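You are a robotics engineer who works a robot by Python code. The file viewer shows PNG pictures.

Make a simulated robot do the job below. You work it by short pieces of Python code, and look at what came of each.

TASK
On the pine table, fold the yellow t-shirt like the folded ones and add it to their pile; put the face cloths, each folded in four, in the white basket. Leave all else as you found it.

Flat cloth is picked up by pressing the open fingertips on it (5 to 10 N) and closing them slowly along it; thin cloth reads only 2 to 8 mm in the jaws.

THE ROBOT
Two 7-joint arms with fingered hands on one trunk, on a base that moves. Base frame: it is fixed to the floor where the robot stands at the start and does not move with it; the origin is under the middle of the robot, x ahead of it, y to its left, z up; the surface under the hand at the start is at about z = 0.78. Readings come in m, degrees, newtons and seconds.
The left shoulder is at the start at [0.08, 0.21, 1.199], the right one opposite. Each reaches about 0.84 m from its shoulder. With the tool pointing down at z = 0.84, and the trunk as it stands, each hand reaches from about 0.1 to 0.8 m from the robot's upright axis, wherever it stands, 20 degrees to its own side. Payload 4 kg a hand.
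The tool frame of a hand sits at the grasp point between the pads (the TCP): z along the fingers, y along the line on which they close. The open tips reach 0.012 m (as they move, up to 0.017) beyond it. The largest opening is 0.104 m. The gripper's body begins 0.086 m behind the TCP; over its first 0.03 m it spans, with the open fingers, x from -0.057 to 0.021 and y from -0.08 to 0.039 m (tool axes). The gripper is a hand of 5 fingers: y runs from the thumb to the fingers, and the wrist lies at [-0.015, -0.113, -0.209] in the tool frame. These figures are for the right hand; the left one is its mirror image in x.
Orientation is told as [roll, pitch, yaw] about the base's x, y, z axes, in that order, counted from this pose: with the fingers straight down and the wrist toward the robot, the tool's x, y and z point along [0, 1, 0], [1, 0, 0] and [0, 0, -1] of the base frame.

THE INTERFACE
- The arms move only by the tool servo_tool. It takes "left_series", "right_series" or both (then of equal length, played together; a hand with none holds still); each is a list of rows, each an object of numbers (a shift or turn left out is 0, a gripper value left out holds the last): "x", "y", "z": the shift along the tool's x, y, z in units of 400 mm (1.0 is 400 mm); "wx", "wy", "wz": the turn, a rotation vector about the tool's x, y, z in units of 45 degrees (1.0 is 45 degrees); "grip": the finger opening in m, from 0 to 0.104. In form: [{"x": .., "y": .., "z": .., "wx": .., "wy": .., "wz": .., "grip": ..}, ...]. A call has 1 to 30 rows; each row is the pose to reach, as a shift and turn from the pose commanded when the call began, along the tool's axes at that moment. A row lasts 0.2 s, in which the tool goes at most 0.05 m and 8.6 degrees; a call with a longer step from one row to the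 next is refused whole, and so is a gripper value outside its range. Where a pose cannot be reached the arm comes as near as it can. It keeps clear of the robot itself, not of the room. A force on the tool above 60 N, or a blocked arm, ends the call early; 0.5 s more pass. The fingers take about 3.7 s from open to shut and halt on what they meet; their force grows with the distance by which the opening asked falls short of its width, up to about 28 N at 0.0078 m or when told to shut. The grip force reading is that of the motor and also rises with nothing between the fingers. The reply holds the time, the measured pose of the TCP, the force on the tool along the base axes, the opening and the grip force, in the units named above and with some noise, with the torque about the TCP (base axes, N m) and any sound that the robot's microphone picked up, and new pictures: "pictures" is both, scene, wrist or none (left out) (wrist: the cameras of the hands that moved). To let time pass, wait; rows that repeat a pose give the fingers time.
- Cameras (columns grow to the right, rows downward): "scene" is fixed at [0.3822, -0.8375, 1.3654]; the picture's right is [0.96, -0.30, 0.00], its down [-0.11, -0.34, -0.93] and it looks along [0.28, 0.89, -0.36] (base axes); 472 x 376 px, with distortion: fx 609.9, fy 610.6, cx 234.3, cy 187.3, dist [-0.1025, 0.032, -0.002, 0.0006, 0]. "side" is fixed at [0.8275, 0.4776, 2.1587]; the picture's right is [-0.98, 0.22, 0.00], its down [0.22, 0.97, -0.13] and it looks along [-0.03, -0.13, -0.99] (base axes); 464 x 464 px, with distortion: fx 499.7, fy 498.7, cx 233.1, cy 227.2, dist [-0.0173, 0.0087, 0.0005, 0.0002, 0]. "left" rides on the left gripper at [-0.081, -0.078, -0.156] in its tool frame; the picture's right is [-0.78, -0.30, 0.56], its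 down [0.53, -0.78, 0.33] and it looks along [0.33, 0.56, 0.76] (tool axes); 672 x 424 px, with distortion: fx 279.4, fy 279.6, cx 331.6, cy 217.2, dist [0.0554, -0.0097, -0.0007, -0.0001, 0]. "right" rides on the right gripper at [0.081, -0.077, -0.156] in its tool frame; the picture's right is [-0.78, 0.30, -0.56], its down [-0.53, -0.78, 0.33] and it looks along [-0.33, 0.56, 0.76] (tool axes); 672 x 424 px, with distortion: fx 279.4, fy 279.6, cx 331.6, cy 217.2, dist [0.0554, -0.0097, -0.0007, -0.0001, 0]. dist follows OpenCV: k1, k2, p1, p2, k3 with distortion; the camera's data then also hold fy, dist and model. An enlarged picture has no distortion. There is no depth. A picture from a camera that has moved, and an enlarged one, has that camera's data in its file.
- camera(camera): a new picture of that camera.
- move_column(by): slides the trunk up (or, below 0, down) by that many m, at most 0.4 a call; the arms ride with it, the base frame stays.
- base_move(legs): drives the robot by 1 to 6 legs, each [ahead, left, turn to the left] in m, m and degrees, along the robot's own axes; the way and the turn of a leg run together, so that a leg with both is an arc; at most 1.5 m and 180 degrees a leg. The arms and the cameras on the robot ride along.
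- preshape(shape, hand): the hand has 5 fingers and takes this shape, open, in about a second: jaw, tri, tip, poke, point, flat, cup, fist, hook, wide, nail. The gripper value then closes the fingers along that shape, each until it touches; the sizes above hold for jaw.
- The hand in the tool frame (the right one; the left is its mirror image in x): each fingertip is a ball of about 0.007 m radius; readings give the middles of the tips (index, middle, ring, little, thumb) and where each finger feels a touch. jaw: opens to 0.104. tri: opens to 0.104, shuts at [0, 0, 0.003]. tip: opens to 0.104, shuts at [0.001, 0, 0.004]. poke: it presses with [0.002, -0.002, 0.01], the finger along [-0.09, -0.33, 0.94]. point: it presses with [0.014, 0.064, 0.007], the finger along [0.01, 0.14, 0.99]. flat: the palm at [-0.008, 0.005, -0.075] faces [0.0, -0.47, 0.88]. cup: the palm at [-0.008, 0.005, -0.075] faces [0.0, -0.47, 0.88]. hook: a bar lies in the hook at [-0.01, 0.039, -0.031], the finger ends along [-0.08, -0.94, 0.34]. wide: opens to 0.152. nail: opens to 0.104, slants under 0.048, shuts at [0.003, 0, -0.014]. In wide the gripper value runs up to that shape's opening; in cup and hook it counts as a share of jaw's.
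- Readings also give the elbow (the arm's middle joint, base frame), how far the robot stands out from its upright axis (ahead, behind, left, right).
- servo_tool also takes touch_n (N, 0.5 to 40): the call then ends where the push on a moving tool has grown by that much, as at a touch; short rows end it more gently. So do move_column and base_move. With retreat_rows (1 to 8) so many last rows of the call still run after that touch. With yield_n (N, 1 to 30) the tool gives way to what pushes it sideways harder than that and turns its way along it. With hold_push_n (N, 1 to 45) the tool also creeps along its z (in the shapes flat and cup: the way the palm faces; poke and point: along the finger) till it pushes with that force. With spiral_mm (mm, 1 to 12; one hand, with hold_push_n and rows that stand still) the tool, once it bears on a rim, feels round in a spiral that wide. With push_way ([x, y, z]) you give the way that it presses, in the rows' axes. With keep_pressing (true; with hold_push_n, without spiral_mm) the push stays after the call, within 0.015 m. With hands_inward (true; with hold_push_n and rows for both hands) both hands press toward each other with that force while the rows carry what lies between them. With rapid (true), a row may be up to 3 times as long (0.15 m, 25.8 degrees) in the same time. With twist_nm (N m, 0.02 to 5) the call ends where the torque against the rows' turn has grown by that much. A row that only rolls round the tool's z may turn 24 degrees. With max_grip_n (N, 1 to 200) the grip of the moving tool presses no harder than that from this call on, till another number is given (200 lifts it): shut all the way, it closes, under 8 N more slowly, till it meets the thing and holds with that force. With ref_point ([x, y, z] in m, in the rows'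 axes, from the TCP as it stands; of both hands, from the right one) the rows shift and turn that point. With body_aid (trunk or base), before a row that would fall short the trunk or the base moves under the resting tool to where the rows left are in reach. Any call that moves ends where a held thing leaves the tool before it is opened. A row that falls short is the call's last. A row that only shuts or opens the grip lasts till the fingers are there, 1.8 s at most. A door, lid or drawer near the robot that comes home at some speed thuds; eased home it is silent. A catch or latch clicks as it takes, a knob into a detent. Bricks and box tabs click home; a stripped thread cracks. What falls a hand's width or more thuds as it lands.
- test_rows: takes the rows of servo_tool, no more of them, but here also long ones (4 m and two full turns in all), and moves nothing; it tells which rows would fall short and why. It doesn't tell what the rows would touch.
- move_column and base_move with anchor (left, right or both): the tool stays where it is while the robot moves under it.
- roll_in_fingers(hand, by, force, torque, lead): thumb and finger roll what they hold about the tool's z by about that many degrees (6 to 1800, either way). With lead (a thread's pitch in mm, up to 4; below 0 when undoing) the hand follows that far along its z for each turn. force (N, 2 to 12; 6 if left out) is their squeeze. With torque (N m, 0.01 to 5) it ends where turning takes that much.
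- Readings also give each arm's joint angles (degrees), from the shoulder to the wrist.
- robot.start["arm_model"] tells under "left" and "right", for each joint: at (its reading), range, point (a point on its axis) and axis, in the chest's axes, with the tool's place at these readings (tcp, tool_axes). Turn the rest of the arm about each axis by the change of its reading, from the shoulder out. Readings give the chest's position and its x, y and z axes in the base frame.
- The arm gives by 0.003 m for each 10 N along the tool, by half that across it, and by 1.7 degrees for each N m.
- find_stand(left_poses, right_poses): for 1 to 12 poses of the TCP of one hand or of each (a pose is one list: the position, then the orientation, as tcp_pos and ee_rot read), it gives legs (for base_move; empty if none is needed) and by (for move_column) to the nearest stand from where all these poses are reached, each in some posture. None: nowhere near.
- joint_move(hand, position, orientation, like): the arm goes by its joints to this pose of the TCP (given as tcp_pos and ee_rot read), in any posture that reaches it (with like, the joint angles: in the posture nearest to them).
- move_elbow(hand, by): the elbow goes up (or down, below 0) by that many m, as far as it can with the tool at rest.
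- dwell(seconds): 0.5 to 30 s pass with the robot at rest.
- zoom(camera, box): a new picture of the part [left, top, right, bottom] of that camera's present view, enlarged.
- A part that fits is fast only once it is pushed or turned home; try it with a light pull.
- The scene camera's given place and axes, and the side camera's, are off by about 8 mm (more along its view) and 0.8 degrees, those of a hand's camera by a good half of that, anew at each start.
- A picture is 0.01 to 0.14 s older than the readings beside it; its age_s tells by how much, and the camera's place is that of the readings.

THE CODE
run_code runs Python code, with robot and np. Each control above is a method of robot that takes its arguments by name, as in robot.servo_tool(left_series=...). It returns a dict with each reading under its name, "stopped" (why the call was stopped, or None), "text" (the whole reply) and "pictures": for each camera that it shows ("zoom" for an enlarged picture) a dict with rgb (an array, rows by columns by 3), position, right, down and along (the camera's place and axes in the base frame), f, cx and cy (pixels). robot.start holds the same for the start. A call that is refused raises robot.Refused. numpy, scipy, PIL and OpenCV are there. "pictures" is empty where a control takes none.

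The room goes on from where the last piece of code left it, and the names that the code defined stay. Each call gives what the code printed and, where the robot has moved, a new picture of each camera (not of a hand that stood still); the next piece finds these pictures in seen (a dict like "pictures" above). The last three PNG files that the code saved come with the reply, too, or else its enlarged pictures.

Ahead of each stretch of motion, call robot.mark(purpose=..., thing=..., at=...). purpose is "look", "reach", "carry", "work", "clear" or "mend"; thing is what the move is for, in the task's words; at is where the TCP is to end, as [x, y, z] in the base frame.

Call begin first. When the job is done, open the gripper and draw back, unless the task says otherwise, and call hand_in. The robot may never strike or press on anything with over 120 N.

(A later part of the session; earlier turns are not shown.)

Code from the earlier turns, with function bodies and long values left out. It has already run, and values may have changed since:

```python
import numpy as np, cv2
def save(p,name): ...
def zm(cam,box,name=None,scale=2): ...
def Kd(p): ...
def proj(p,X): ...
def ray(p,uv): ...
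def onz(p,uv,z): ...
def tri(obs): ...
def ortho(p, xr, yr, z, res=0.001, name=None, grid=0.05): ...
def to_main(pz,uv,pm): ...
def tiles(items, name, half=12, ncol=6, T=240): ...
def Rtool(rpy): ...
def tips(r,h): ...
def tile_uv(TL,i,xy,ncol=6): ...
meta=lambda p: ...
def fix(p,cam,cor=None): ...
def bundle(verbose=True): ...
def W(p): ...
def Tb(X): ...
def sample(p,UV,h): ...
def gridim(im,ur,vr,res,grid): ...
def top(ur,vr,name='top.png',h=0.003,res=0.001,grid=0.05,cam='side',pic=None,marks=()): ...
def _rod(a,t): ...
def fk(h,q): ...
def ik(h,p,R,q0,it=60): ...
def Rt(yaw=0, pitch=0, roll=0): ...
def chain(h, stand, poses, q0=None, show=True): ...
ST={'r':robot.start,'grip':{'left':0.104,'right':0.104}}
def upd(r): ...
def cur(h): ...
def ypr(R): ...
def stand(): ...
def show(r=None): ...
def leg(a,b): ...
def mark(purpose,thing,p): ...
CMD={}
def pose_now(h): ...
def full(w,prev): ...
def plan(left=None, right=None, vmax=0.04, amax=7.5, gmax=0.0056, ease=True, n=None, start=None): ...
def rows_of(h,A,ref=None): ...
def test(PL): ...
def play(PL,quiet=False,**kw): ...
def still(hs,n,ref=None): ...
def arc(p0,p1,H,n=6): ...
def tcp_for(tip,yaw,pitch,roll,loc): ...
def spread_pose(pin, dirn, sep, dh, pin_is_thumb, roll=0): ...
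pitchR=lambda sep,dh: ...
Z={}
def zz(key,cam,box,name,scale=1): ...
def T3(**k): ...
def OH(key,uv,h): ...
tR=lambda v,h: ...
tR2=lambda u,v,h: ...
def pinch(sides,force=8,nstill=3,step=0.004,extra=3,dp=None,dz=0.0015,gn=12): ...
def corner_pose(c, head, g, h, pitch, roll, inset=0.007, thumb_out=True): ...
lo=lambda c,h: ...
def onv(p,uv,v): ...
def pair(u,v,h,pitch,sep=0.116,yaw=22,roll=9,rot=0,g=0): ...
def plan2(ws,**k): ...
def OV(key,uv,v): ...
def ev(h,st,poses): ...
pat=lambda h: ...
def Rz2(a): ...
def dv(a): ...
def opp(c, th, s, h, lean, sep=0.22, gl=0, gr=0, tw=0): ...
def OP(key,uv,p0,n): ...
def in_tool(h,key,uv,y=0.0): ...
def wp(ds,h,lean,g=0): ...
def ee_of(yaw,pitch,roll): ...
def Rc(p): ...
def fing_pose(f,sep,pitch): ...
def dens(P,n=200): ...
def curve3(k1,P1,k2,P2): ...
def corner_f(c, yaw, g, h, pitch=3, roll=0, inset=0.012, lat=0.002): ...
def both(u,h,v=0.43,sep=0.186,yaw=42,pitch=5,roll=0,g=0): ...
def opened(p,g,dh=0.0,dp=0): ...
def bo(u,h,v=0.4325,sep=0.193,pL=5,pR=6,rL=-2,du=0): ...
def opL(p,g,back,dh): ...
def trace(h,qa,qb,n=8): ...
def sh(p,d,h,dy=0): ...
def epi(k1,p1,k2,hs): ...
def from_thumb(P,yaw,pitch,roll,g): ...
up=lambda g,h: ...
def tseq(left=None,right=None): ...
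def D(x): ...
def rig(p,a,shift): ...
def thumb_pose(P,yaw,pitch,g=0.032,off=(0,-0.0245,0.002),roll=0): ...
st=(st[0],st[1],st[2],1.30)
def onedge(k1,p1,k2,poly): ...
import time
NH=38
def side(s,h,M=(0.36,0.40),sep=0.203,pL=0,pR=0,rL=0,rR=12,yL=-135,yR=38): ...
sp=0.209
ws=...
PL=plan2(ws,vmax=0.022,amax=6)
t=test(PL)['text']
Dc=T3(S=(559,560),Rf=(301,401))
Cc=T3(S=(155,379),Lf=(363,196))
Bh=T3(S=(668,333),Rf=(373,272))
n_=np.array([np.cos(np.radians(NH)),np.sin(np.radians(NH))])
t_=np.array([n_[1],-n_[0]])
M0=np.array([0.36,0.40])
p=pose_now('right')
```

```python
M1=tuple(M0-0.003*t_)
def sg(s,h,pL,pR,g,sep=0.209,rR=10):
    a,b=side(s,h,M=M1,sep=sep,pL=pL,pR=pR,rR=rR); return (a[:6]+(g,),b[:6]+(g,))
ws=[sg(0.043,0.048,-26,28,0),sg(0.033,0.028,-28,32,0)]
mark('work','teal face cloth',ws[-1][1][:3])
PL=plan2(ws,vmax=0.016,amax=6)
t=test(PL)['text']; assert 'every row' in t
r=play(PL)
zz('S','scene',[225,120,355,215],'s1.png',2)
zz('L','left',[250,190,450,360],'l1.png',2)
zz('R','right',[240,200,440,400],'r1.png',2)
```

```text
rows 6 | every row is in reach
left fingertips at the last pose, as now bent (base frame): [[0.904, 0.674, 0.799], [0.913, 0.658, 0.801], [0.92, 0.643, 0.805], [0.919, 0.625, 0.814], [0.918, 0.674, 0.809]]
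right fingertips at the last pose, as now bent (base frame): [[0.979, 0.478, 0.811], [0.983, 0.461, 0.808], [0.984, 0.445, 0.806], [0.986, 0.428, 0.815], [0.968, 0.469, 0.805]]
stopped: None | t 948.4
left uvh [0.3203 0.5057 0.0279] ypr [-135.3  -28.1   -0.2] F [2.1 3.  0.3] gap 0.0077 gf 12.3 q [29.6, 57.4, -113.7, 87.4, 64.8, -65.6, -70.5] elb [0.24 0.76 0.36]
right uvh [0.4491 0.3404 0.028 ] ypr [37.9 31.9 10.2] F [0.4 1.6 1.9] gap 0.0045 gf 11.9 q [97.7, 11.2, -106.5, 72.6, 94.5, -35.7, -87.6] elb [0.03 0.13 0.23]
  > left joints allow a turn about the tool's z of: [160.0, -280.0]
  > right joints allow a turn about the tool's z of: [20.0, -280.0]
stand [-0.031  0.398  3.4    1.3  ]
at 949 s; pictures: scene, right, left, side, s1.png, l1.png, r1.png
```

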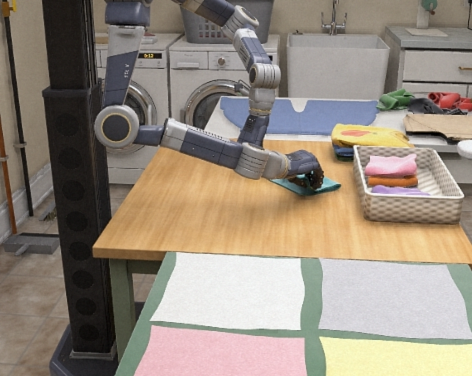

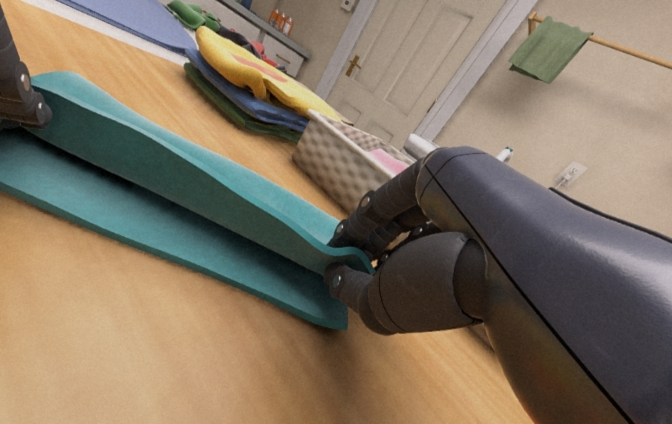

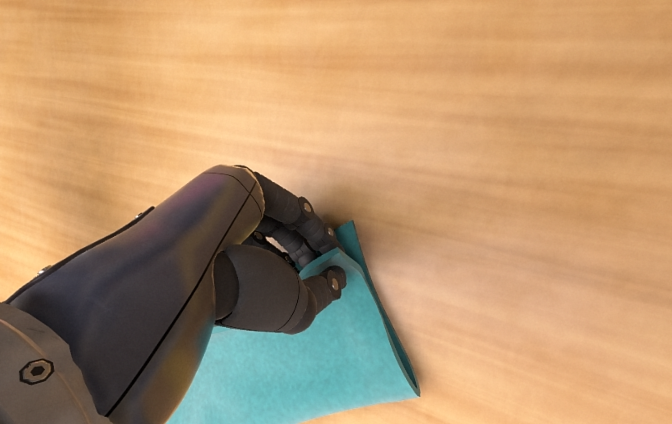

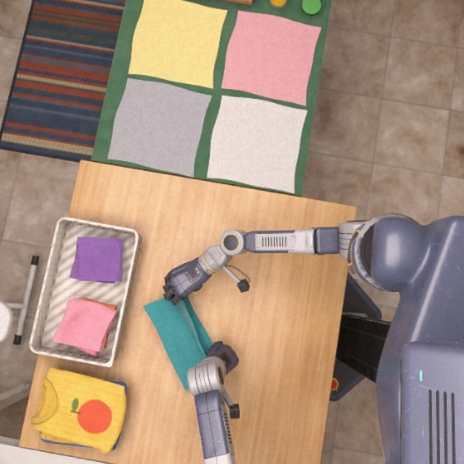

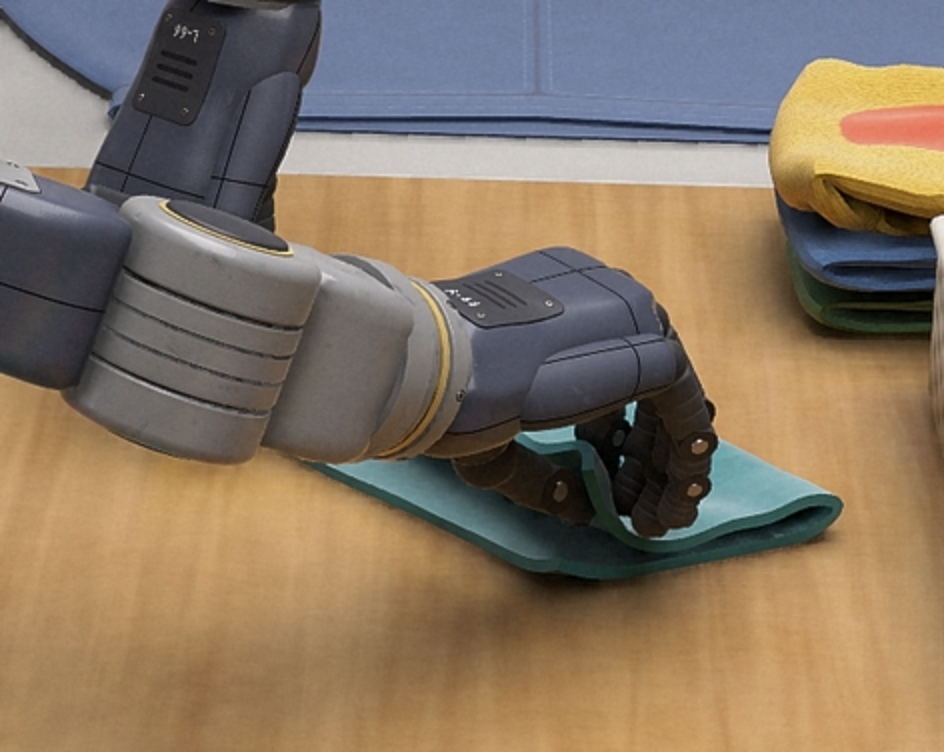

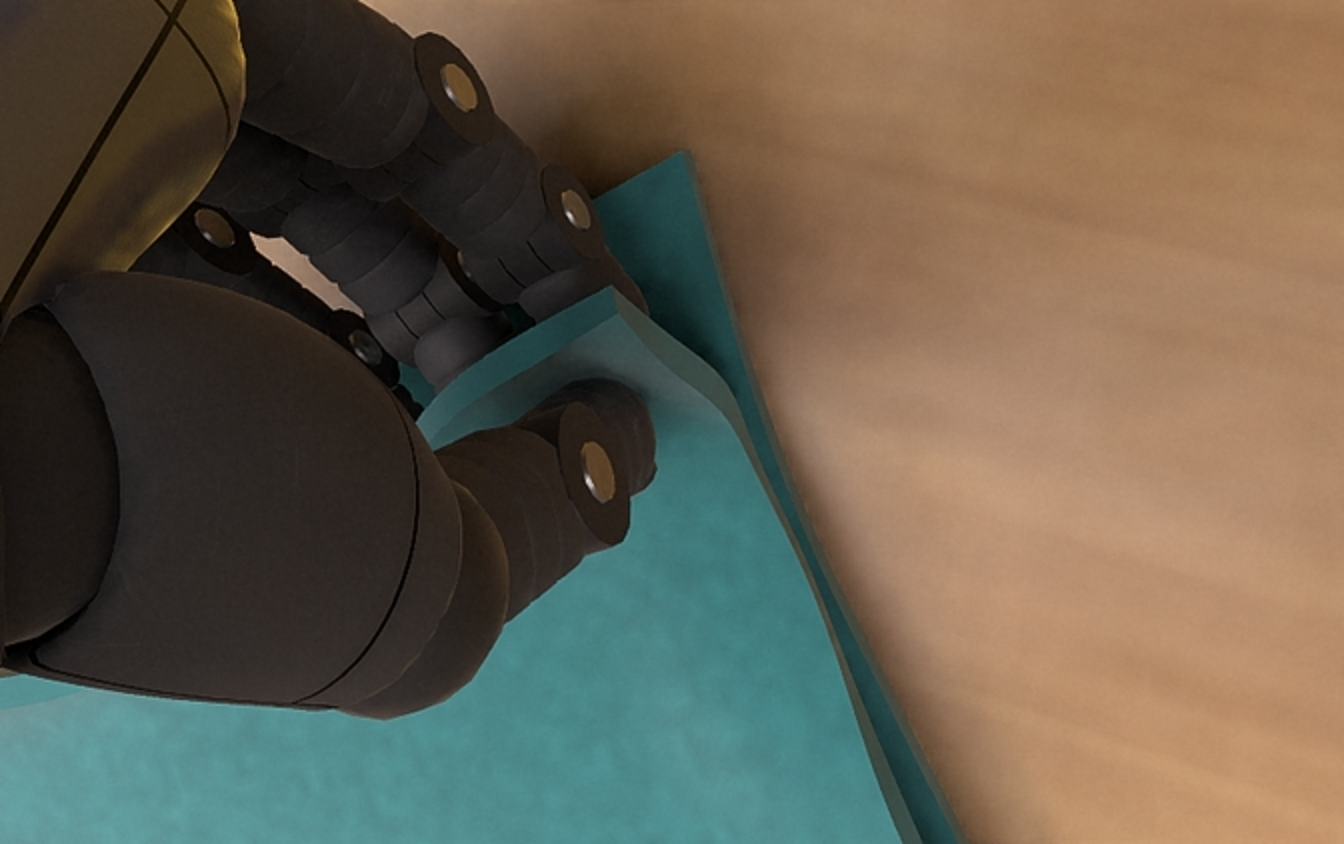

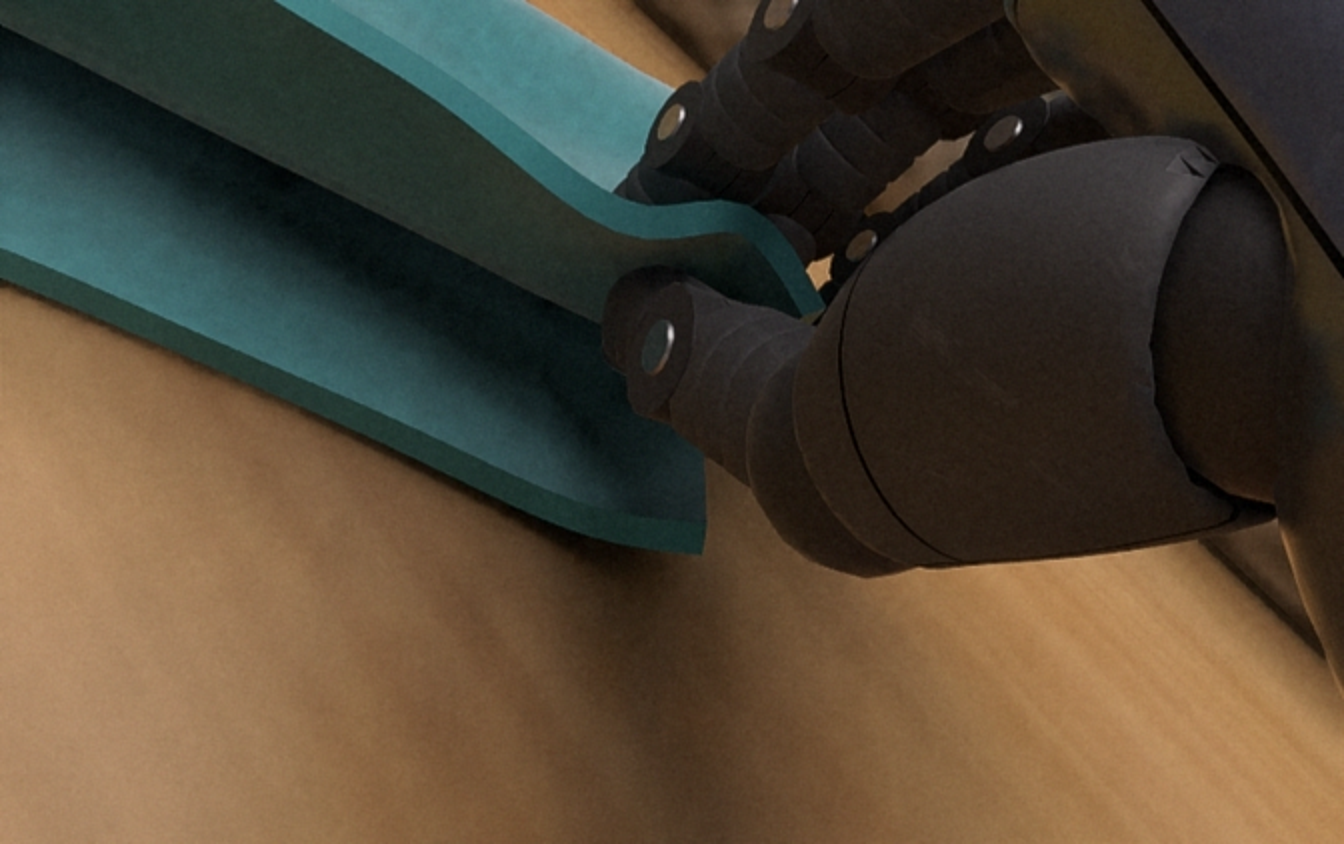

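```python
ws=[sg(0.0255,0.032,-24,27,0.022,rR=8),sg(0.013,0.038,-16,18,0.044,rR=6),sg(0.0,0.062,-8,8,0.052,rR=4),sg(-0.005,0.10,0,3,0.056,sep=0.23,rR=2)]
mark('clear','teal face cloth',ws[-1][1][:3])
PL=plan2(ws,vmax=0.02,amax=6)
t=test(PL)['text']; assert 'every row' in t
r=play(PL)
zz('S','scene',[225,120,355,215],'s1.png',2)
top((0.22,0.58),(0.24,0.64),'t.png',res=0.0005,grid=0.02,h=0.008)
```

```text
rows 14 | every row is in reach
left fingertips at the last pose, as now bent (base frame): [[0.861, 0.672, 0.876], [0.87, 0.656, 0.878], [0.879, 0.643, 0.88], [0.883, 0.627, 0.892], [0.877, 0.673, 0.879]]
right fingertips at the last pose, as now bent (base frame): [[0.945, 0.458, 0.877], [0.947, 0.441, 0.877], [0.948, 0.424, 0.879], [0.954, 0.41, 0.891], [0.933, 0.449, 0.879]]
stopped: None | t 951.7
left uvh [0.2828 0.4892 0.1004] ypr [-1.351e+02 -1.000e-01  2.000e-01] F [-0.2 -0.1 -0.3] gap 0.0538 gf 0.1 q [41.3, 57.4, -103.5, 89.1, 94.5, -76.1, -91.8] elb [0.2  0.8  0.36]
right uvh [0.4252 0.3086 0.0997] ypr [38.   3.4  1.8] F [1.5 0.7 1.3] gap 0.0546 gf 0.0 q [74.0, 21.5, -93.2, 100.1, 32.5, -58.9, -13.9] elb [0.08 0.08 0.24]
  > left joints allow a turn about the tool's z of: [140.0, -200.0]
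  > right joints allow a turn about the tool's z of: [120.0, -180.0]
stand [-0.032  0.398  3.4    1.299]
at 952 s; pictures: scene, right, left, side, s1.png, t.png
```

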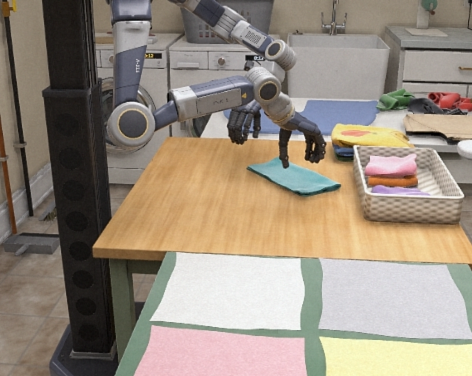

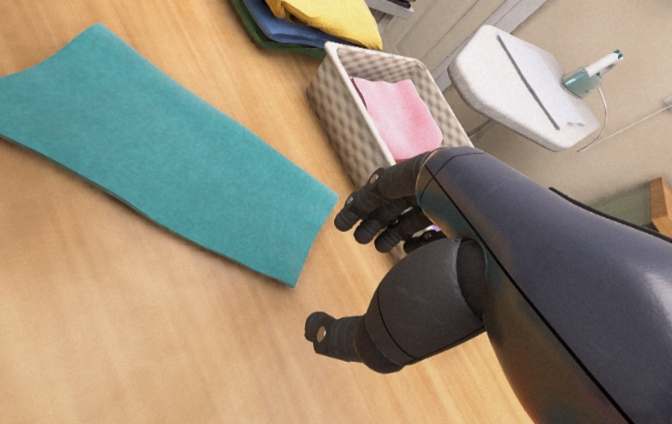

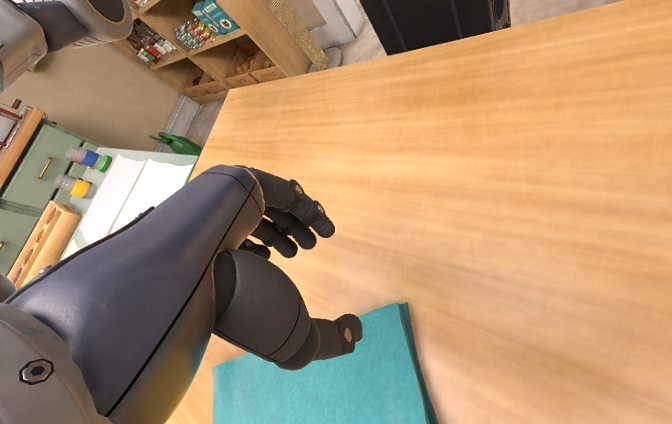

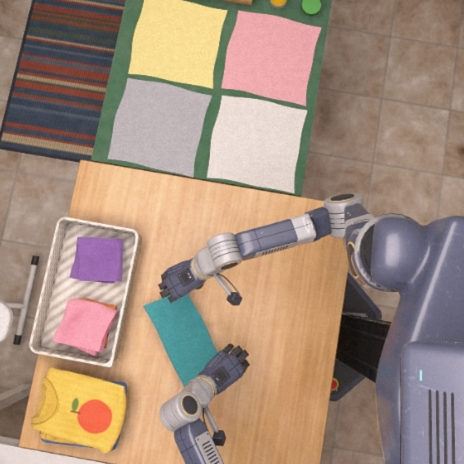

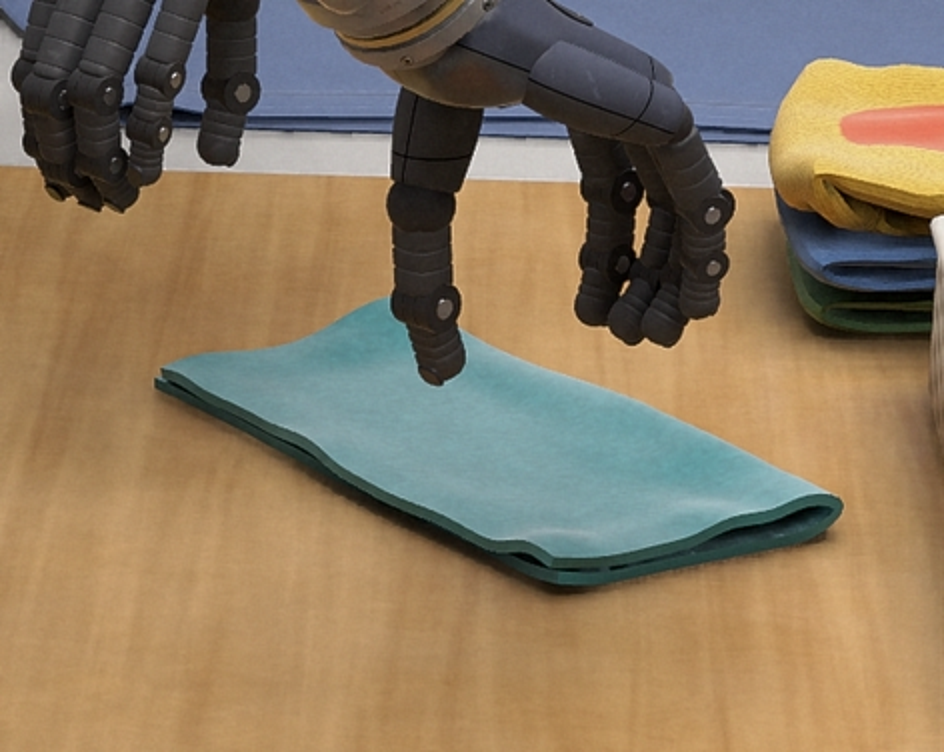

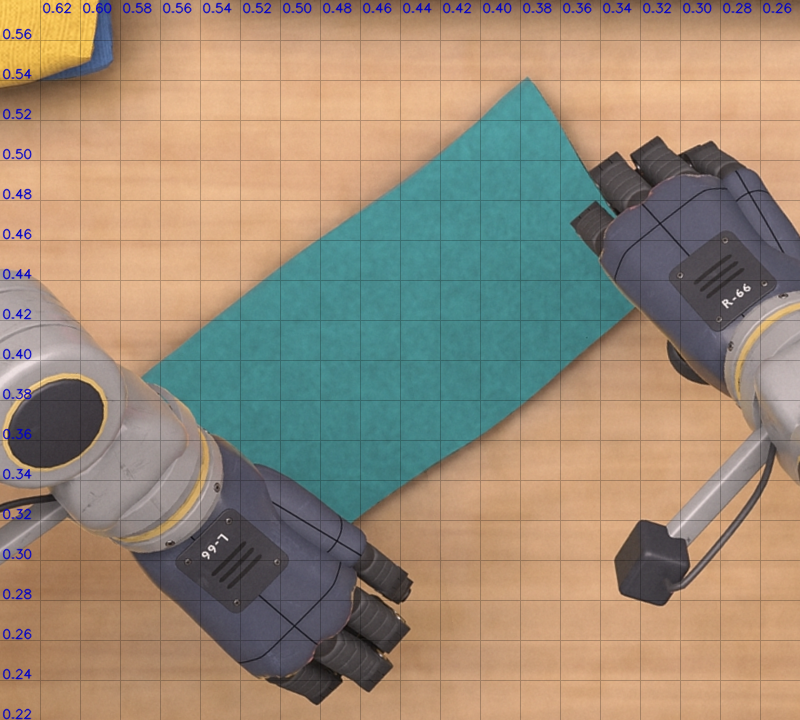

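```python
Z['Rf']=(fix(seen['right'],'right'),1); Z['Lf']=(fix(seen['left'],'left'),1)
c1=T3(S=(552,558),Rf=(294,284)); c2=T3(S=(162,370),Lf=(398,303)); c3=T3(S=(842,503),Rf=(338,196)); c4=OH('Rf',(98,23),0.014); print(c4)
cen=(c1+c2+c3+c4)/4; print(cen, np.degrees(np.arctan2(*(c1-c2+c3-c4)[1::-1])))
tseq(left=[(0.36,0.47,0.09,-90,3,-2,0.058),(0.417,0.442,0.06,-53,3,-2,0.058),(0.417,0.442,0.023,-53,3,-2,0.058),(0.417,0.442,0.1,-53,3,-2,0.0),(0.46,0.43,0.30,-22,10,-35,0)],
     right=[(0.43,0.27,0.13,25,2,35,0.06),(0.44,0.24,0.17,10,0,80,0.066),(0.44,0.24,0.17,10,0,80,0.066),(0.45,0.275,0.195,4,0,108,0.066),(0.459,0.361,0.229,4,0,111,0.076)])
qR=np.array(ST['r']['right_joint angles'])
for stx in (st,(-0.032,0.398,3.4,1.23)):
    _=chain('right',stx,[(0.43,0.27,0.13,25,2,35),(0.44,0.24,0.17,10,0,80),(0.45,0.275,0.195,4,0,108),(0.459,0.361,0.229,4,0,111),(0.46,0.36,0.3,4,0,53),(0.5,0.33,0.28,25,20,10),(0.712,0.30,0.18,42,47,0),(0.642,0.245,0.07,42,36,0)],qR)
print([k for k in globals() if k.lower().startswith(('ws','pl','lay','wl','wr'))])
```

```text
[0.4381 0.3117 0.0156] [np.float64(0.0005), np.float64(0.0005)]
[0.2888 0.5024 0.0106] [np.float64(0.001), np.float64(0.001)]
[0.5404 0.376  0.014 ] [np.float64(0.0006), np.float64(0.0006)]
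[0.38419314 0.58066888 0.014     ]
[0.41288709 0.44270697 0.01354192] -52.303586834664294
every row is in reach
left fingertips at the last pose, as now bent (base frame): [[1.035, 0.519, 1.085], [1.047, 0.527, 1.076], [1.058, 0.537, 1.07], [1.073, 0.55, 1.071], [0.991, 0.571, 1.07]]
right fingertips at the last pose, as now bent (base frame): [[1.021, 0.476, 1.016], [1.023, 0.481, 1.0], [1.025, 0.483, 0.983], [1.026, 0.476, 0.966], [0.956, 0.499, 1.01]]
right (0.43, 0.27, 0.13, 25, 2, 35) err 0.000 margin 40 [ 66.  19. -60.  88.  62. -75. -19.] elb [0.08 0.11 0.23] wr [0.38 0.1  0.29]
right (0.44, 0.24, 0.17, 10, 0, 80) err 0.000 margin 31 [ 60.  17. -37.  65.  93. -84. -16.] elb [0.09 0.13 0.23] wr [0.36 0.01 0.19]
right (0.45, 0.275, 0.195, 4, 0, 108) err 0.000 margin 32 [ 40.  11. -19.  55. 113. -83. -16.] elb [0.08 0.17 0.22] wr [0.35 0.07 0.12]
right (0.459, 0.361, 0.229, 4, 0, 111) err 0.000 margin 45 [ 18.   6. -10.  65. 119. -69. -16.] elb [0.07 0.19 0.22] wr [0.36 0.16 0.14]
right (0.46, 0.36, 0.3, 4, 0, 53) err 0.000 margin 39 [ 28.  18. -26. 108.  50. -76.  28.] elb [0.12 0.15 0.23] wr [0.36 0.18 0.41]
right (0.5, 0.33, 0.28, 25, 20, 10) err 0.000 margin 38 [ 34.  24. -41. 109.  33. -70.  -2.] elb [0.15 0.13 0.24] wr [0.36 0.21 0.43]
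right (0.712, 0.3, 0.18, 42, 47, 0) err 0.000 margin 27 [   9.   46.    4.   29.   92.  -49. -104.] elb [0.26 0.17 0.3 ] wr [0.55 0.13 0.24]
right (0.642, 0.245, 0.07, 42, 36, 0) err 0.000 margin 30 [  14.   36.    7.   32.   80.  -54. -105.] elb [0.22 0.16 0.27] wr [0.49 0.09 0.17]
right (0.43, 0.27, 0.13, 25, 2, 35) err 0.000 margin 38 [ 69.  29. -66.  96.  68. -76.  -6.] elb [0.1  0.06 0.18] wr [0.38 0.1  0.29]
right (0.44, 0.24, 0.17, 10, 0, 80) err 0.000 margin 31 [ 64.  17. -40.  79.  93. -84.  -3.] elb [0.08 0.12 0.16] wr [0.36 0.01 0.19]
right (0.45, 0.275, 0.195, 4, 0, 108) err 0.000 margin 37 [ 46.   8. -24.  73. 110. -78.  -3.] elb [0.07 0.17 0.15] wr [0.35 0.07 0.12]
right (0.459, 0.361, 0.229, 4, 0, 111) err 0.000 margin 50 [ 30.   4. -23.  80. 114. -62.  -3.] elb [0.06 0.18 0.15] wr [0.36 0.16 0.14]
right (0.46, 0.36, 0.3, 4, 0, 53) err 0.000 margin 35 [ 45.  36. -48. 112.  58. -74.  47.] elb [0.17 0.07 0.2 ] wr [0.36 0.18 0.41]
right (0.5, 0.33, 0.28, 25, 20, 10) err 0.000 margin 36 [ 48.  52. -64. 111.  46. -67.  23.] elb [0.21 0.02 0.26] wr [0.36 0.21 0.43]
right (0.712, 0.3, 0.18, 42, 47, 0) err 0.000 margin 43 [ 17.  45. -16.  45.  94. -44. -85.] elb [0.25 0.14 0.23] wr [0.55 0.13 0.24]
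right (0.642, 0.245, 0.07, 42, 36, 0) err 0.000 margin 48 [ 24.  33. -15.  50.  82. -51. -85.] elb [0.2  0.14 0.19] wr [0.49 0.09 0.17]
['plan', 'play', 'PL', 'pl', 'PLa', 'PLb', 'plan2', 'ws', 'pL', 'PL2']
at 952 s; pictures: scene, side
```

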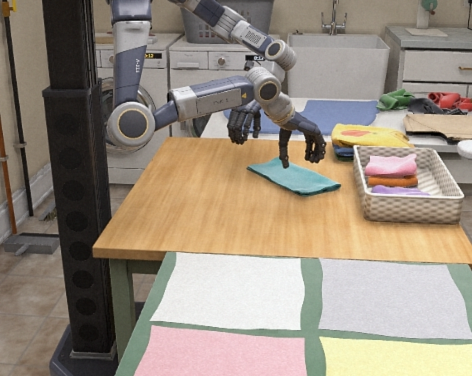

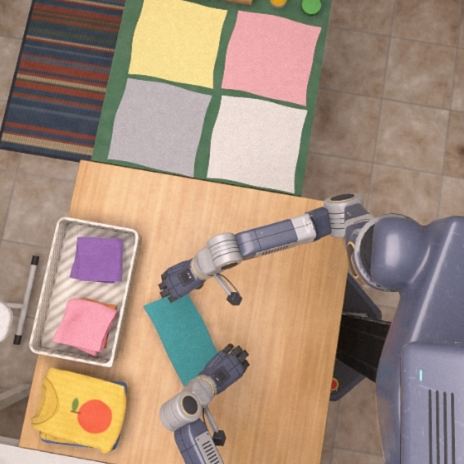

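```python
tp=cen[:2]+0.003*n_+0.004*t_; print(tp)
mark('reach','teal face cloth',(tp[0],tp[1],0.023))
PL=plan(left=[(0.35,0.475,0.095,-95,2,-1,0.058),(tp[0]-0.004,tp[1]+0.002,0.06,-55,3,-2,0.058),(tp[0],tp[1],0.023,-52.5,3,-2,0.058)],
        right=[(0.43,0.275,0.135,25,2,40,0.06),(0.445,0.265,0.18,8,0,90,0.066),(0.45,0.27,0.195,4,0,106,0.066)],vmax=0.03)
t=test(PL)['text']; assert 'every row' in t
r=play(PL)
zz('S','scene',[225,120,355,215],'s1.png',2)
zz('L','left',[150,60,560,424],'l1.png',2)
```

```text
[0.41771377 0.44140191]
rows 17 | every row is in reach
left fingertips at the last pose, as now bent (base frame): [[0.984, 0.54, 0.8], [1.001, 0.544, 0.8], [1.016, 0.548, 0.803], [1.033, 0.551, 0.815], [0.973, 0.609, 0.798]]
right fingertips at the last pose, as now bent (base frame): [[0.978, 0.395, 0.982], [0.98, 0.4, 0.966], [0.981, 0.4, 0.948], [0.981, 0.392, 0.932], [0.913, 0.418, 0.976]]
stopped: None | t 956.3
left uvh [0.4183 0.442  0.0223] ypr [-52.7   2.7  -2.1] F [ 0.7 -0.8  1.1] gap 0.0568 gf 0.1 q [42.9, 40.1, -99.8, 77.9, 54.2, -36.0, -16.6] elb [0.16 0.77 0.29]
right uvh [0.4497 0.2712 0.1953] ypr [  4.   -0.3 105.7] F [-0.3  1.2  1.7] gap 0.0658 gf 0.1 q [66.9, 14.2, -56.5, 58.4, 123.0, -76.3, -18.2] elb [0.07 0.13 0.23]
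  > left joints allow a turn about the tool's z of: [140.0, -190.0]
  > right joints allow a turn about the tool's z of: [130.0, -50.0]
stand [-0.032  0.398  3.4    1.299]
at 956 s; pictures: scene, right, left, side, s1.png, l1.png
```

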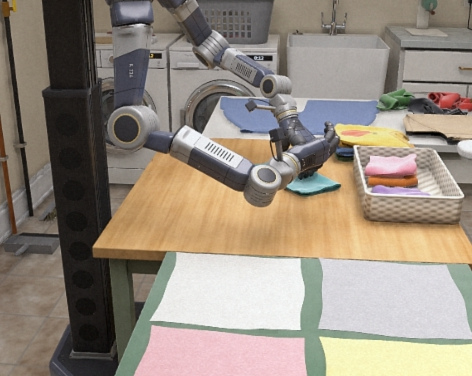

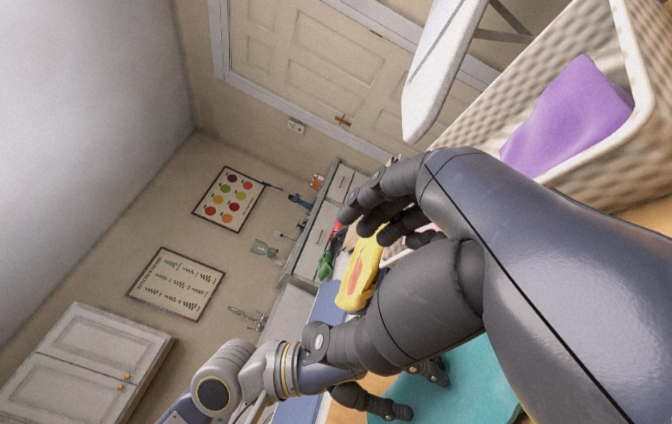

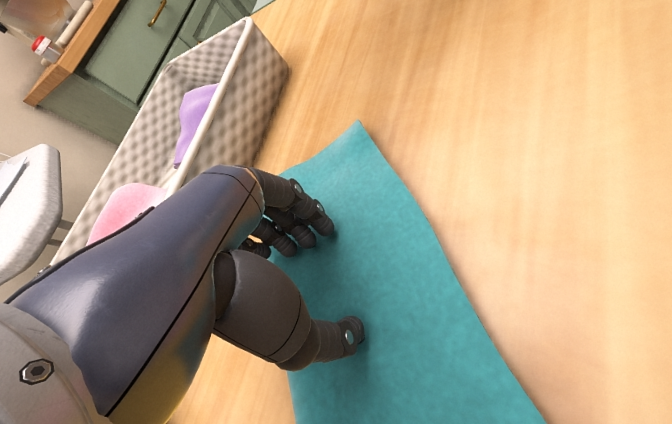

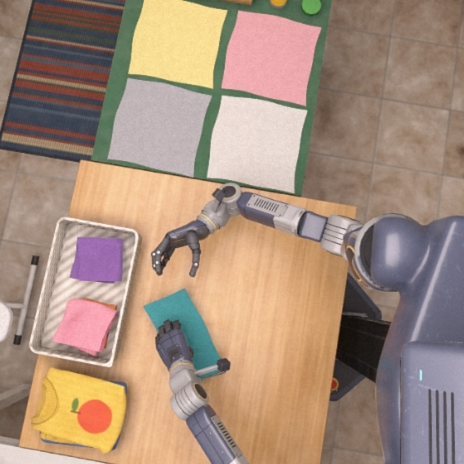

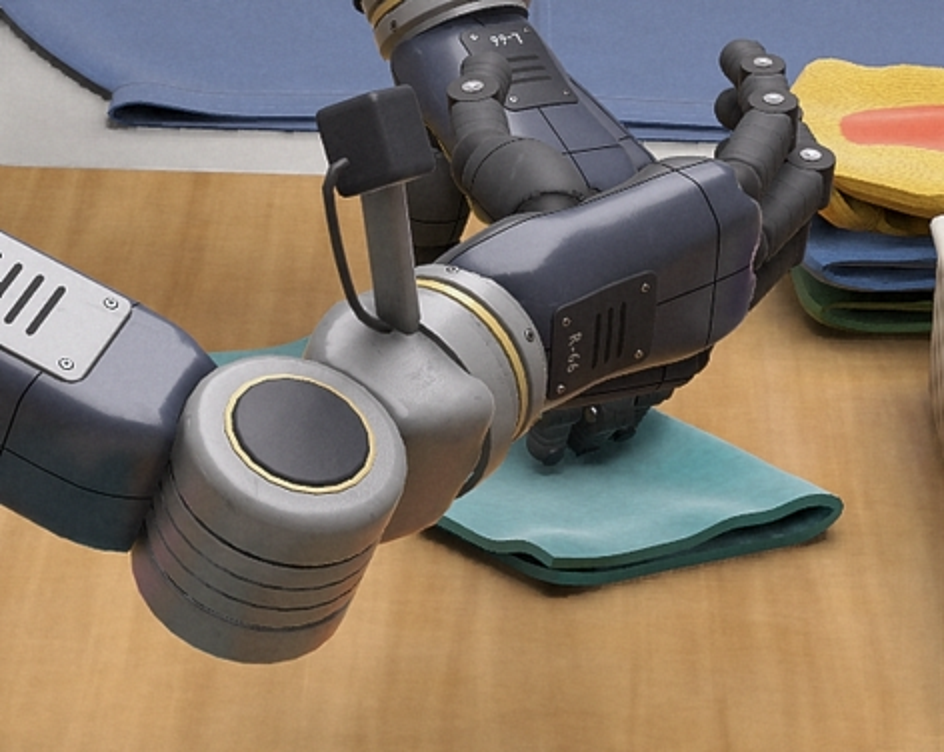

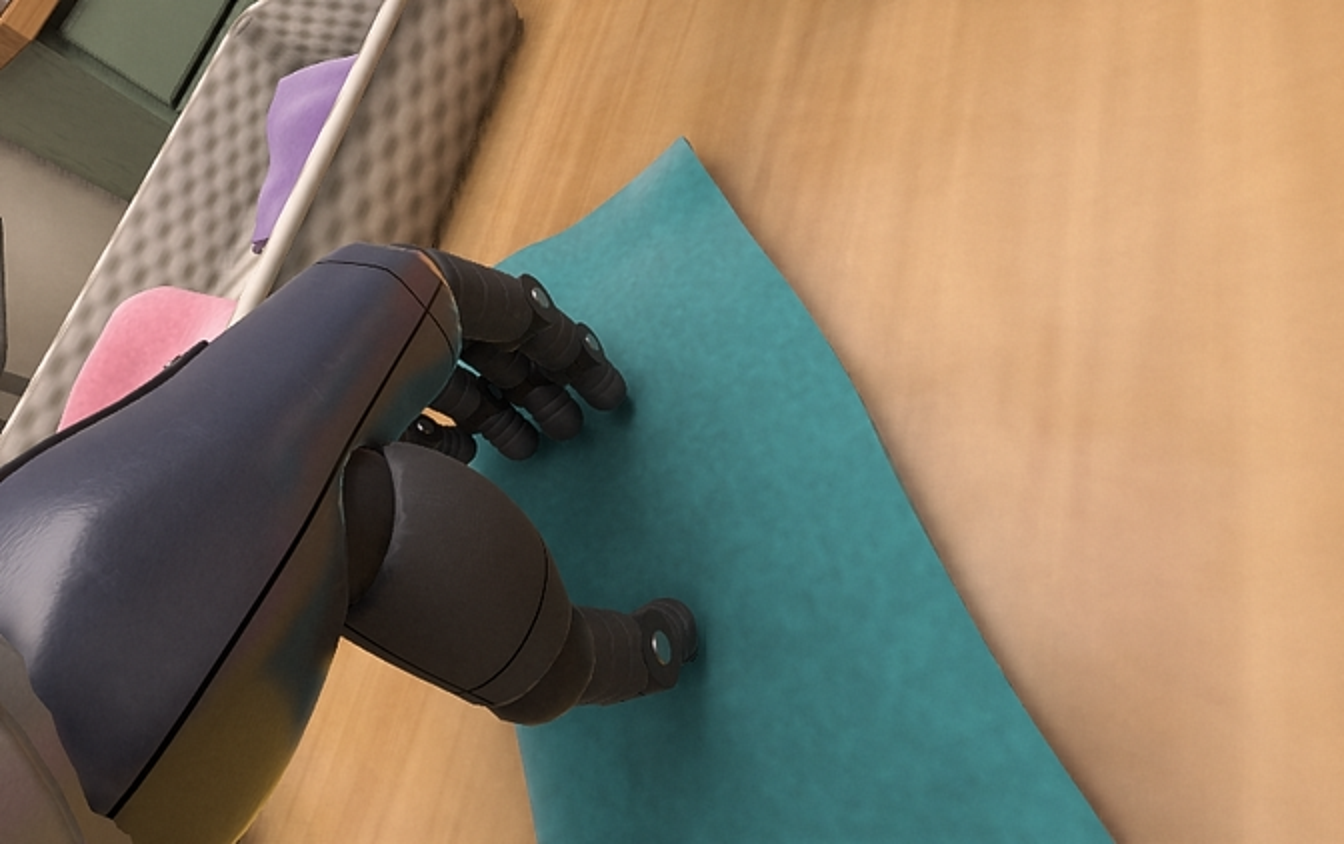

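```python
mark('work','teal face cloth',(0.418,0.442,0.09))
r=pinch({'left':0},force=8,dp={'left':3},step=0.005)
CMD.pop('left',None); ST['grip']['left']=0.0
p=pose_now('left'); print(p.round(4))
zz('L','left',[150,60,560,424],'l0.png',2)
r=play(plan(left=[(p[0],p[1],0.09,-52,5,-2,0)],vmax=0.018))
zz('S','scene',[255,120,355,205],'s1.png',2)
zz('L','left',[150,60,560,424],'l1.png',2)
```

```text
stopped: None | t 960.1
left uvh [0.4186 0.4406 0.0168] ypr [-52.3   5.9  -2.1] F [-1.   0.8  9. ] gap 0.019 gf 12.3 q [45.3, 38.5, -101.3, 77.0, 56.4, -31.6, -20.7] elb [0.15 0.77 0.29]
right uvh [0.4493 0.2713 0.1955] ypr [  3.9  -0.3 105.8] F [-0.1  1.1  1.9] gap 0.0658 gf 0.1 q [66.8, 14.3, -56.5, 58.3, 123.1, -76.2, -18.2] elb [0.07 0.13 0.23]
  > left_mean force: [-0.47, 1.38, 9.15]
  > right_mean force: [0.34, 1.14, 1.92]
  > left joints allow a turn about the tool's z of: [140.0, -200.0]
stand [-0.032  0.398  3.4    1.299]
[ 4.186e-01  4.406e-01  1.680e-02 -5.230e+01  5.900e+00 -2.100e+00
  0.000e+00]
stopped: None | t 961.9
left uvh [0.4181 0.4416 0.0866] ypr [-52.3   5.1  -1.8] F [0.1 0.6 1. ] gap 0.0142 gf 12.2 q [47.2, 42.4, -97.6, 89.4, 51.7, -43.1, -11.6] elb [0.15 0.78 0.3 ]
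right uvh [0.4497 0.2714 0.1953] ypr [  3.9  -0.3 105.7] F [0.2 0.4 1.9] gap 0.0658 gf 0.0 q [66.9, 14.2, -56.5, 58.4, 123.0, -76.2, -18.2] elb [0.07 0.13 0.23]
  > left joints allow a turn about the tool's z of: [160.0, -180.0]
stand [-0.032  0.398  3.4    1.299]
at 962 s; pictures: scene, left, side, l0.png, s1.png, l1.png
```

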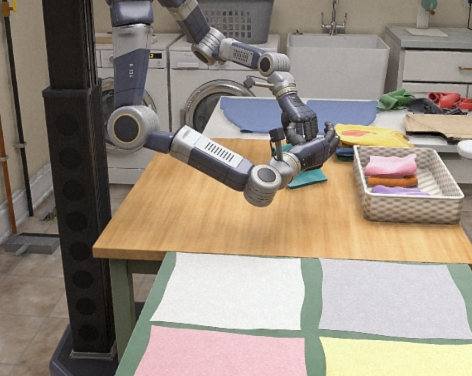

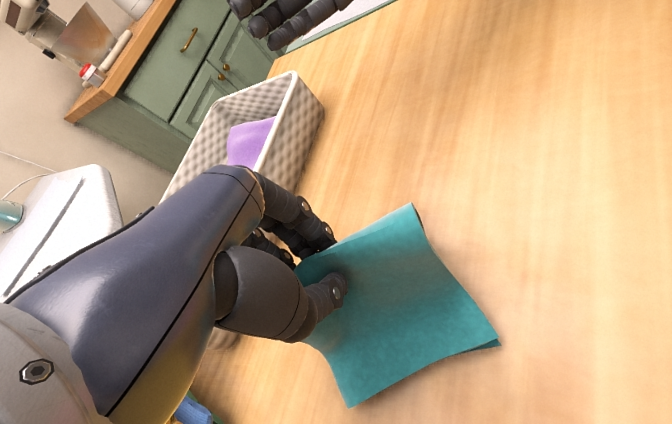

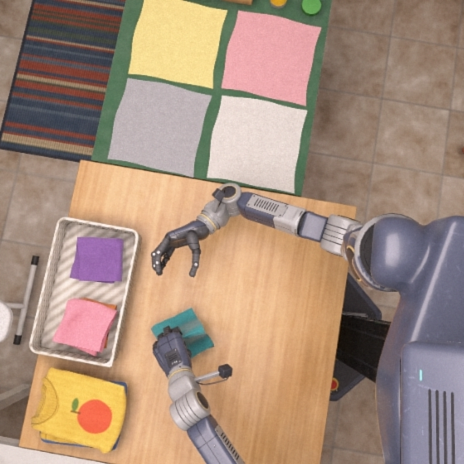

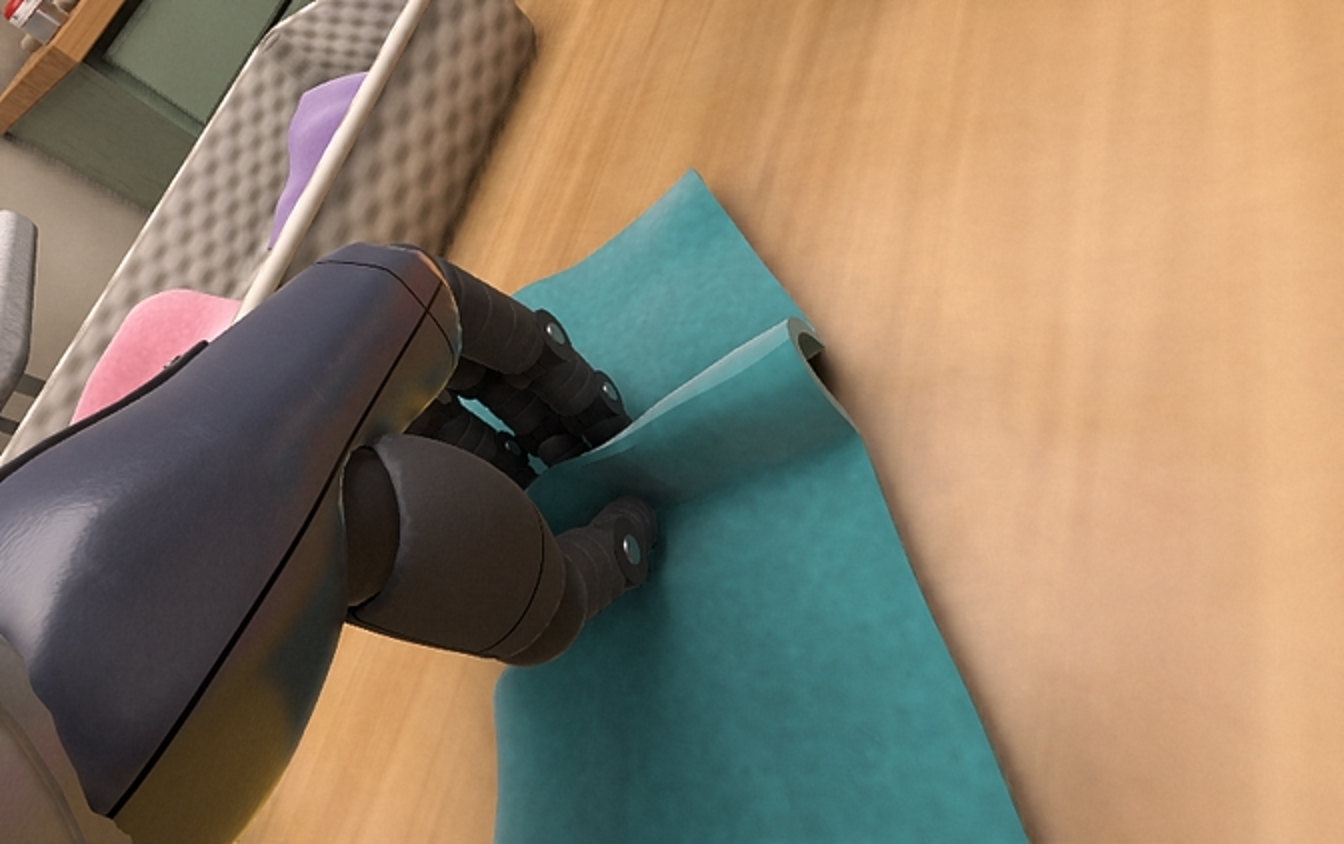

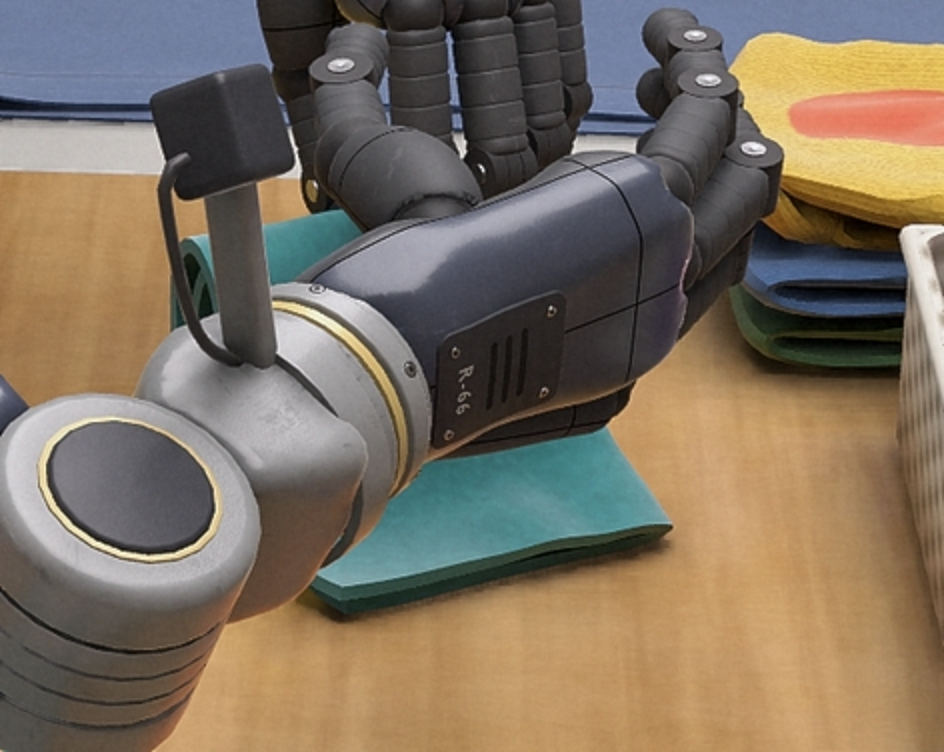

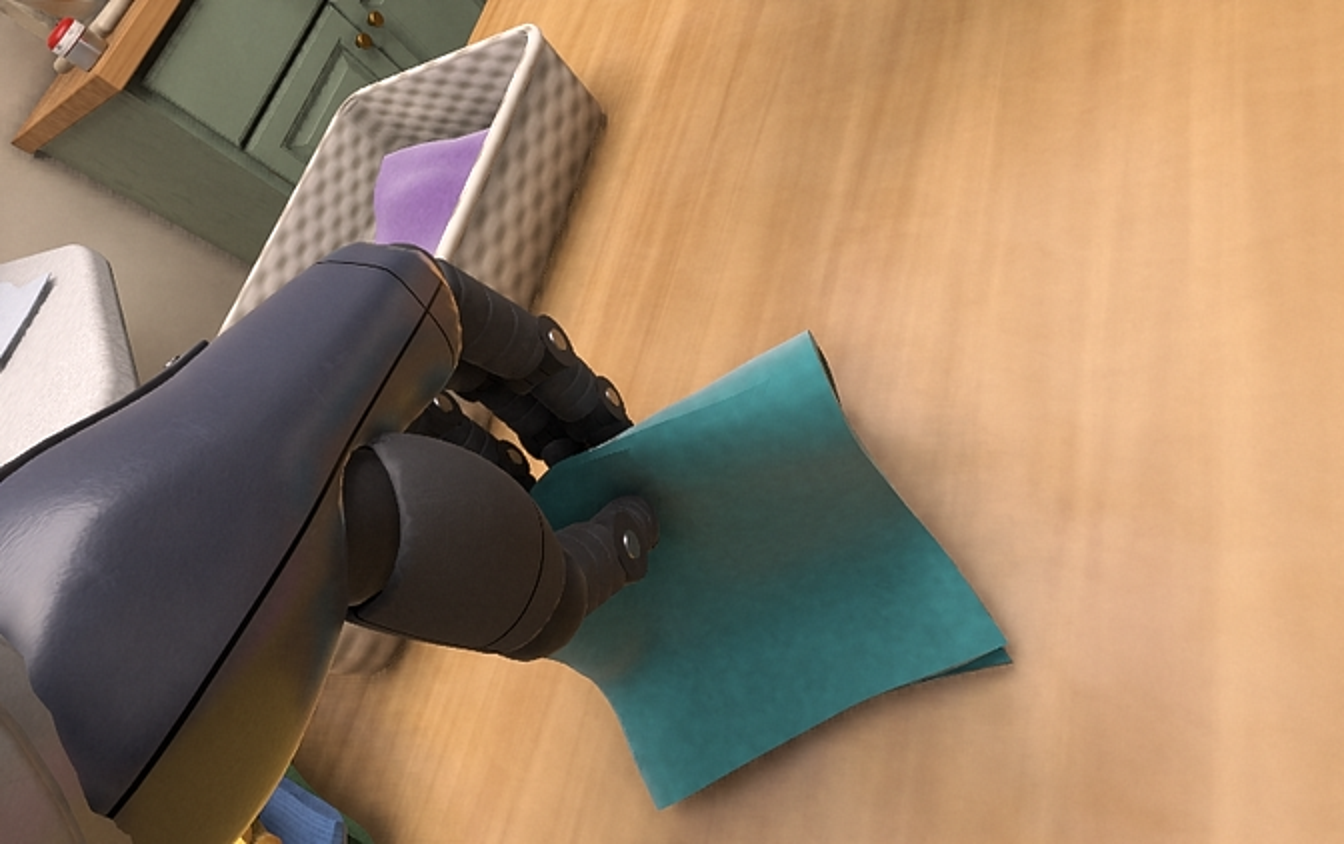

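```python
mark('work','teal face cloth',(0.46,0.425,0.30))
PL=plan(left=[(0.422,0.442,0.16,-49,6,-4,0),(0.445,0.435,0.255,-32,9,-20,0),(0.46,0.425,0.30,-22,10,-35,0)],vmax=0.028,amax=6)
t=test(PL)['text']; assert 'every row' in t
r=play(PL)
time.sleep(2)
zz('S','scene',[270,50,350,150],'s1.png',2)
zz('L','left',[250,170,560,424],'l1.png',2)
zz('R','right',[100,150,420,424],'r1.png',2)
```

```text
rows 12 | every row is in reach
left fingertips at the last pose, as now bent (base frame): [[1.019, 0.528, 1.082], [1.03, 0.537, 1.073], [1.038, 0.55, 1.065], [1.053, 0.564, 1.067], [1.007, 0.547, 1.078]]
stopped: None | t 964.7
left uvh [0.4606 0.4253 0.2999] ypr [-21.7   9.7 -35. ] F [ 1.  -1.2  0.5] gap 0.0136 gf 11.4 q [42.8, 48.4, -69.4, 100.7, 65.5, -57.4, 24.3] elb [0.17 0.78 0.32]
right uvh [0.4498 0.2715 0.1952] ypr [  3.9  -0.3 105.7] F [0.2 0.3 1.9] gap 0.0658 gf 0.0 q [66.8, 14.2, -56.5, 58.2, 123.1, -76.3, -18.3] elb [0.07 0.13 0.23]
  > left joints allow a turn about the tool's z of: [170.0, -160.0]
stand [-0.032  0.398  3.4    1.3  ]
at 966 s; pictures: scene, left, side, s1.png, l1.png, r1.png
```

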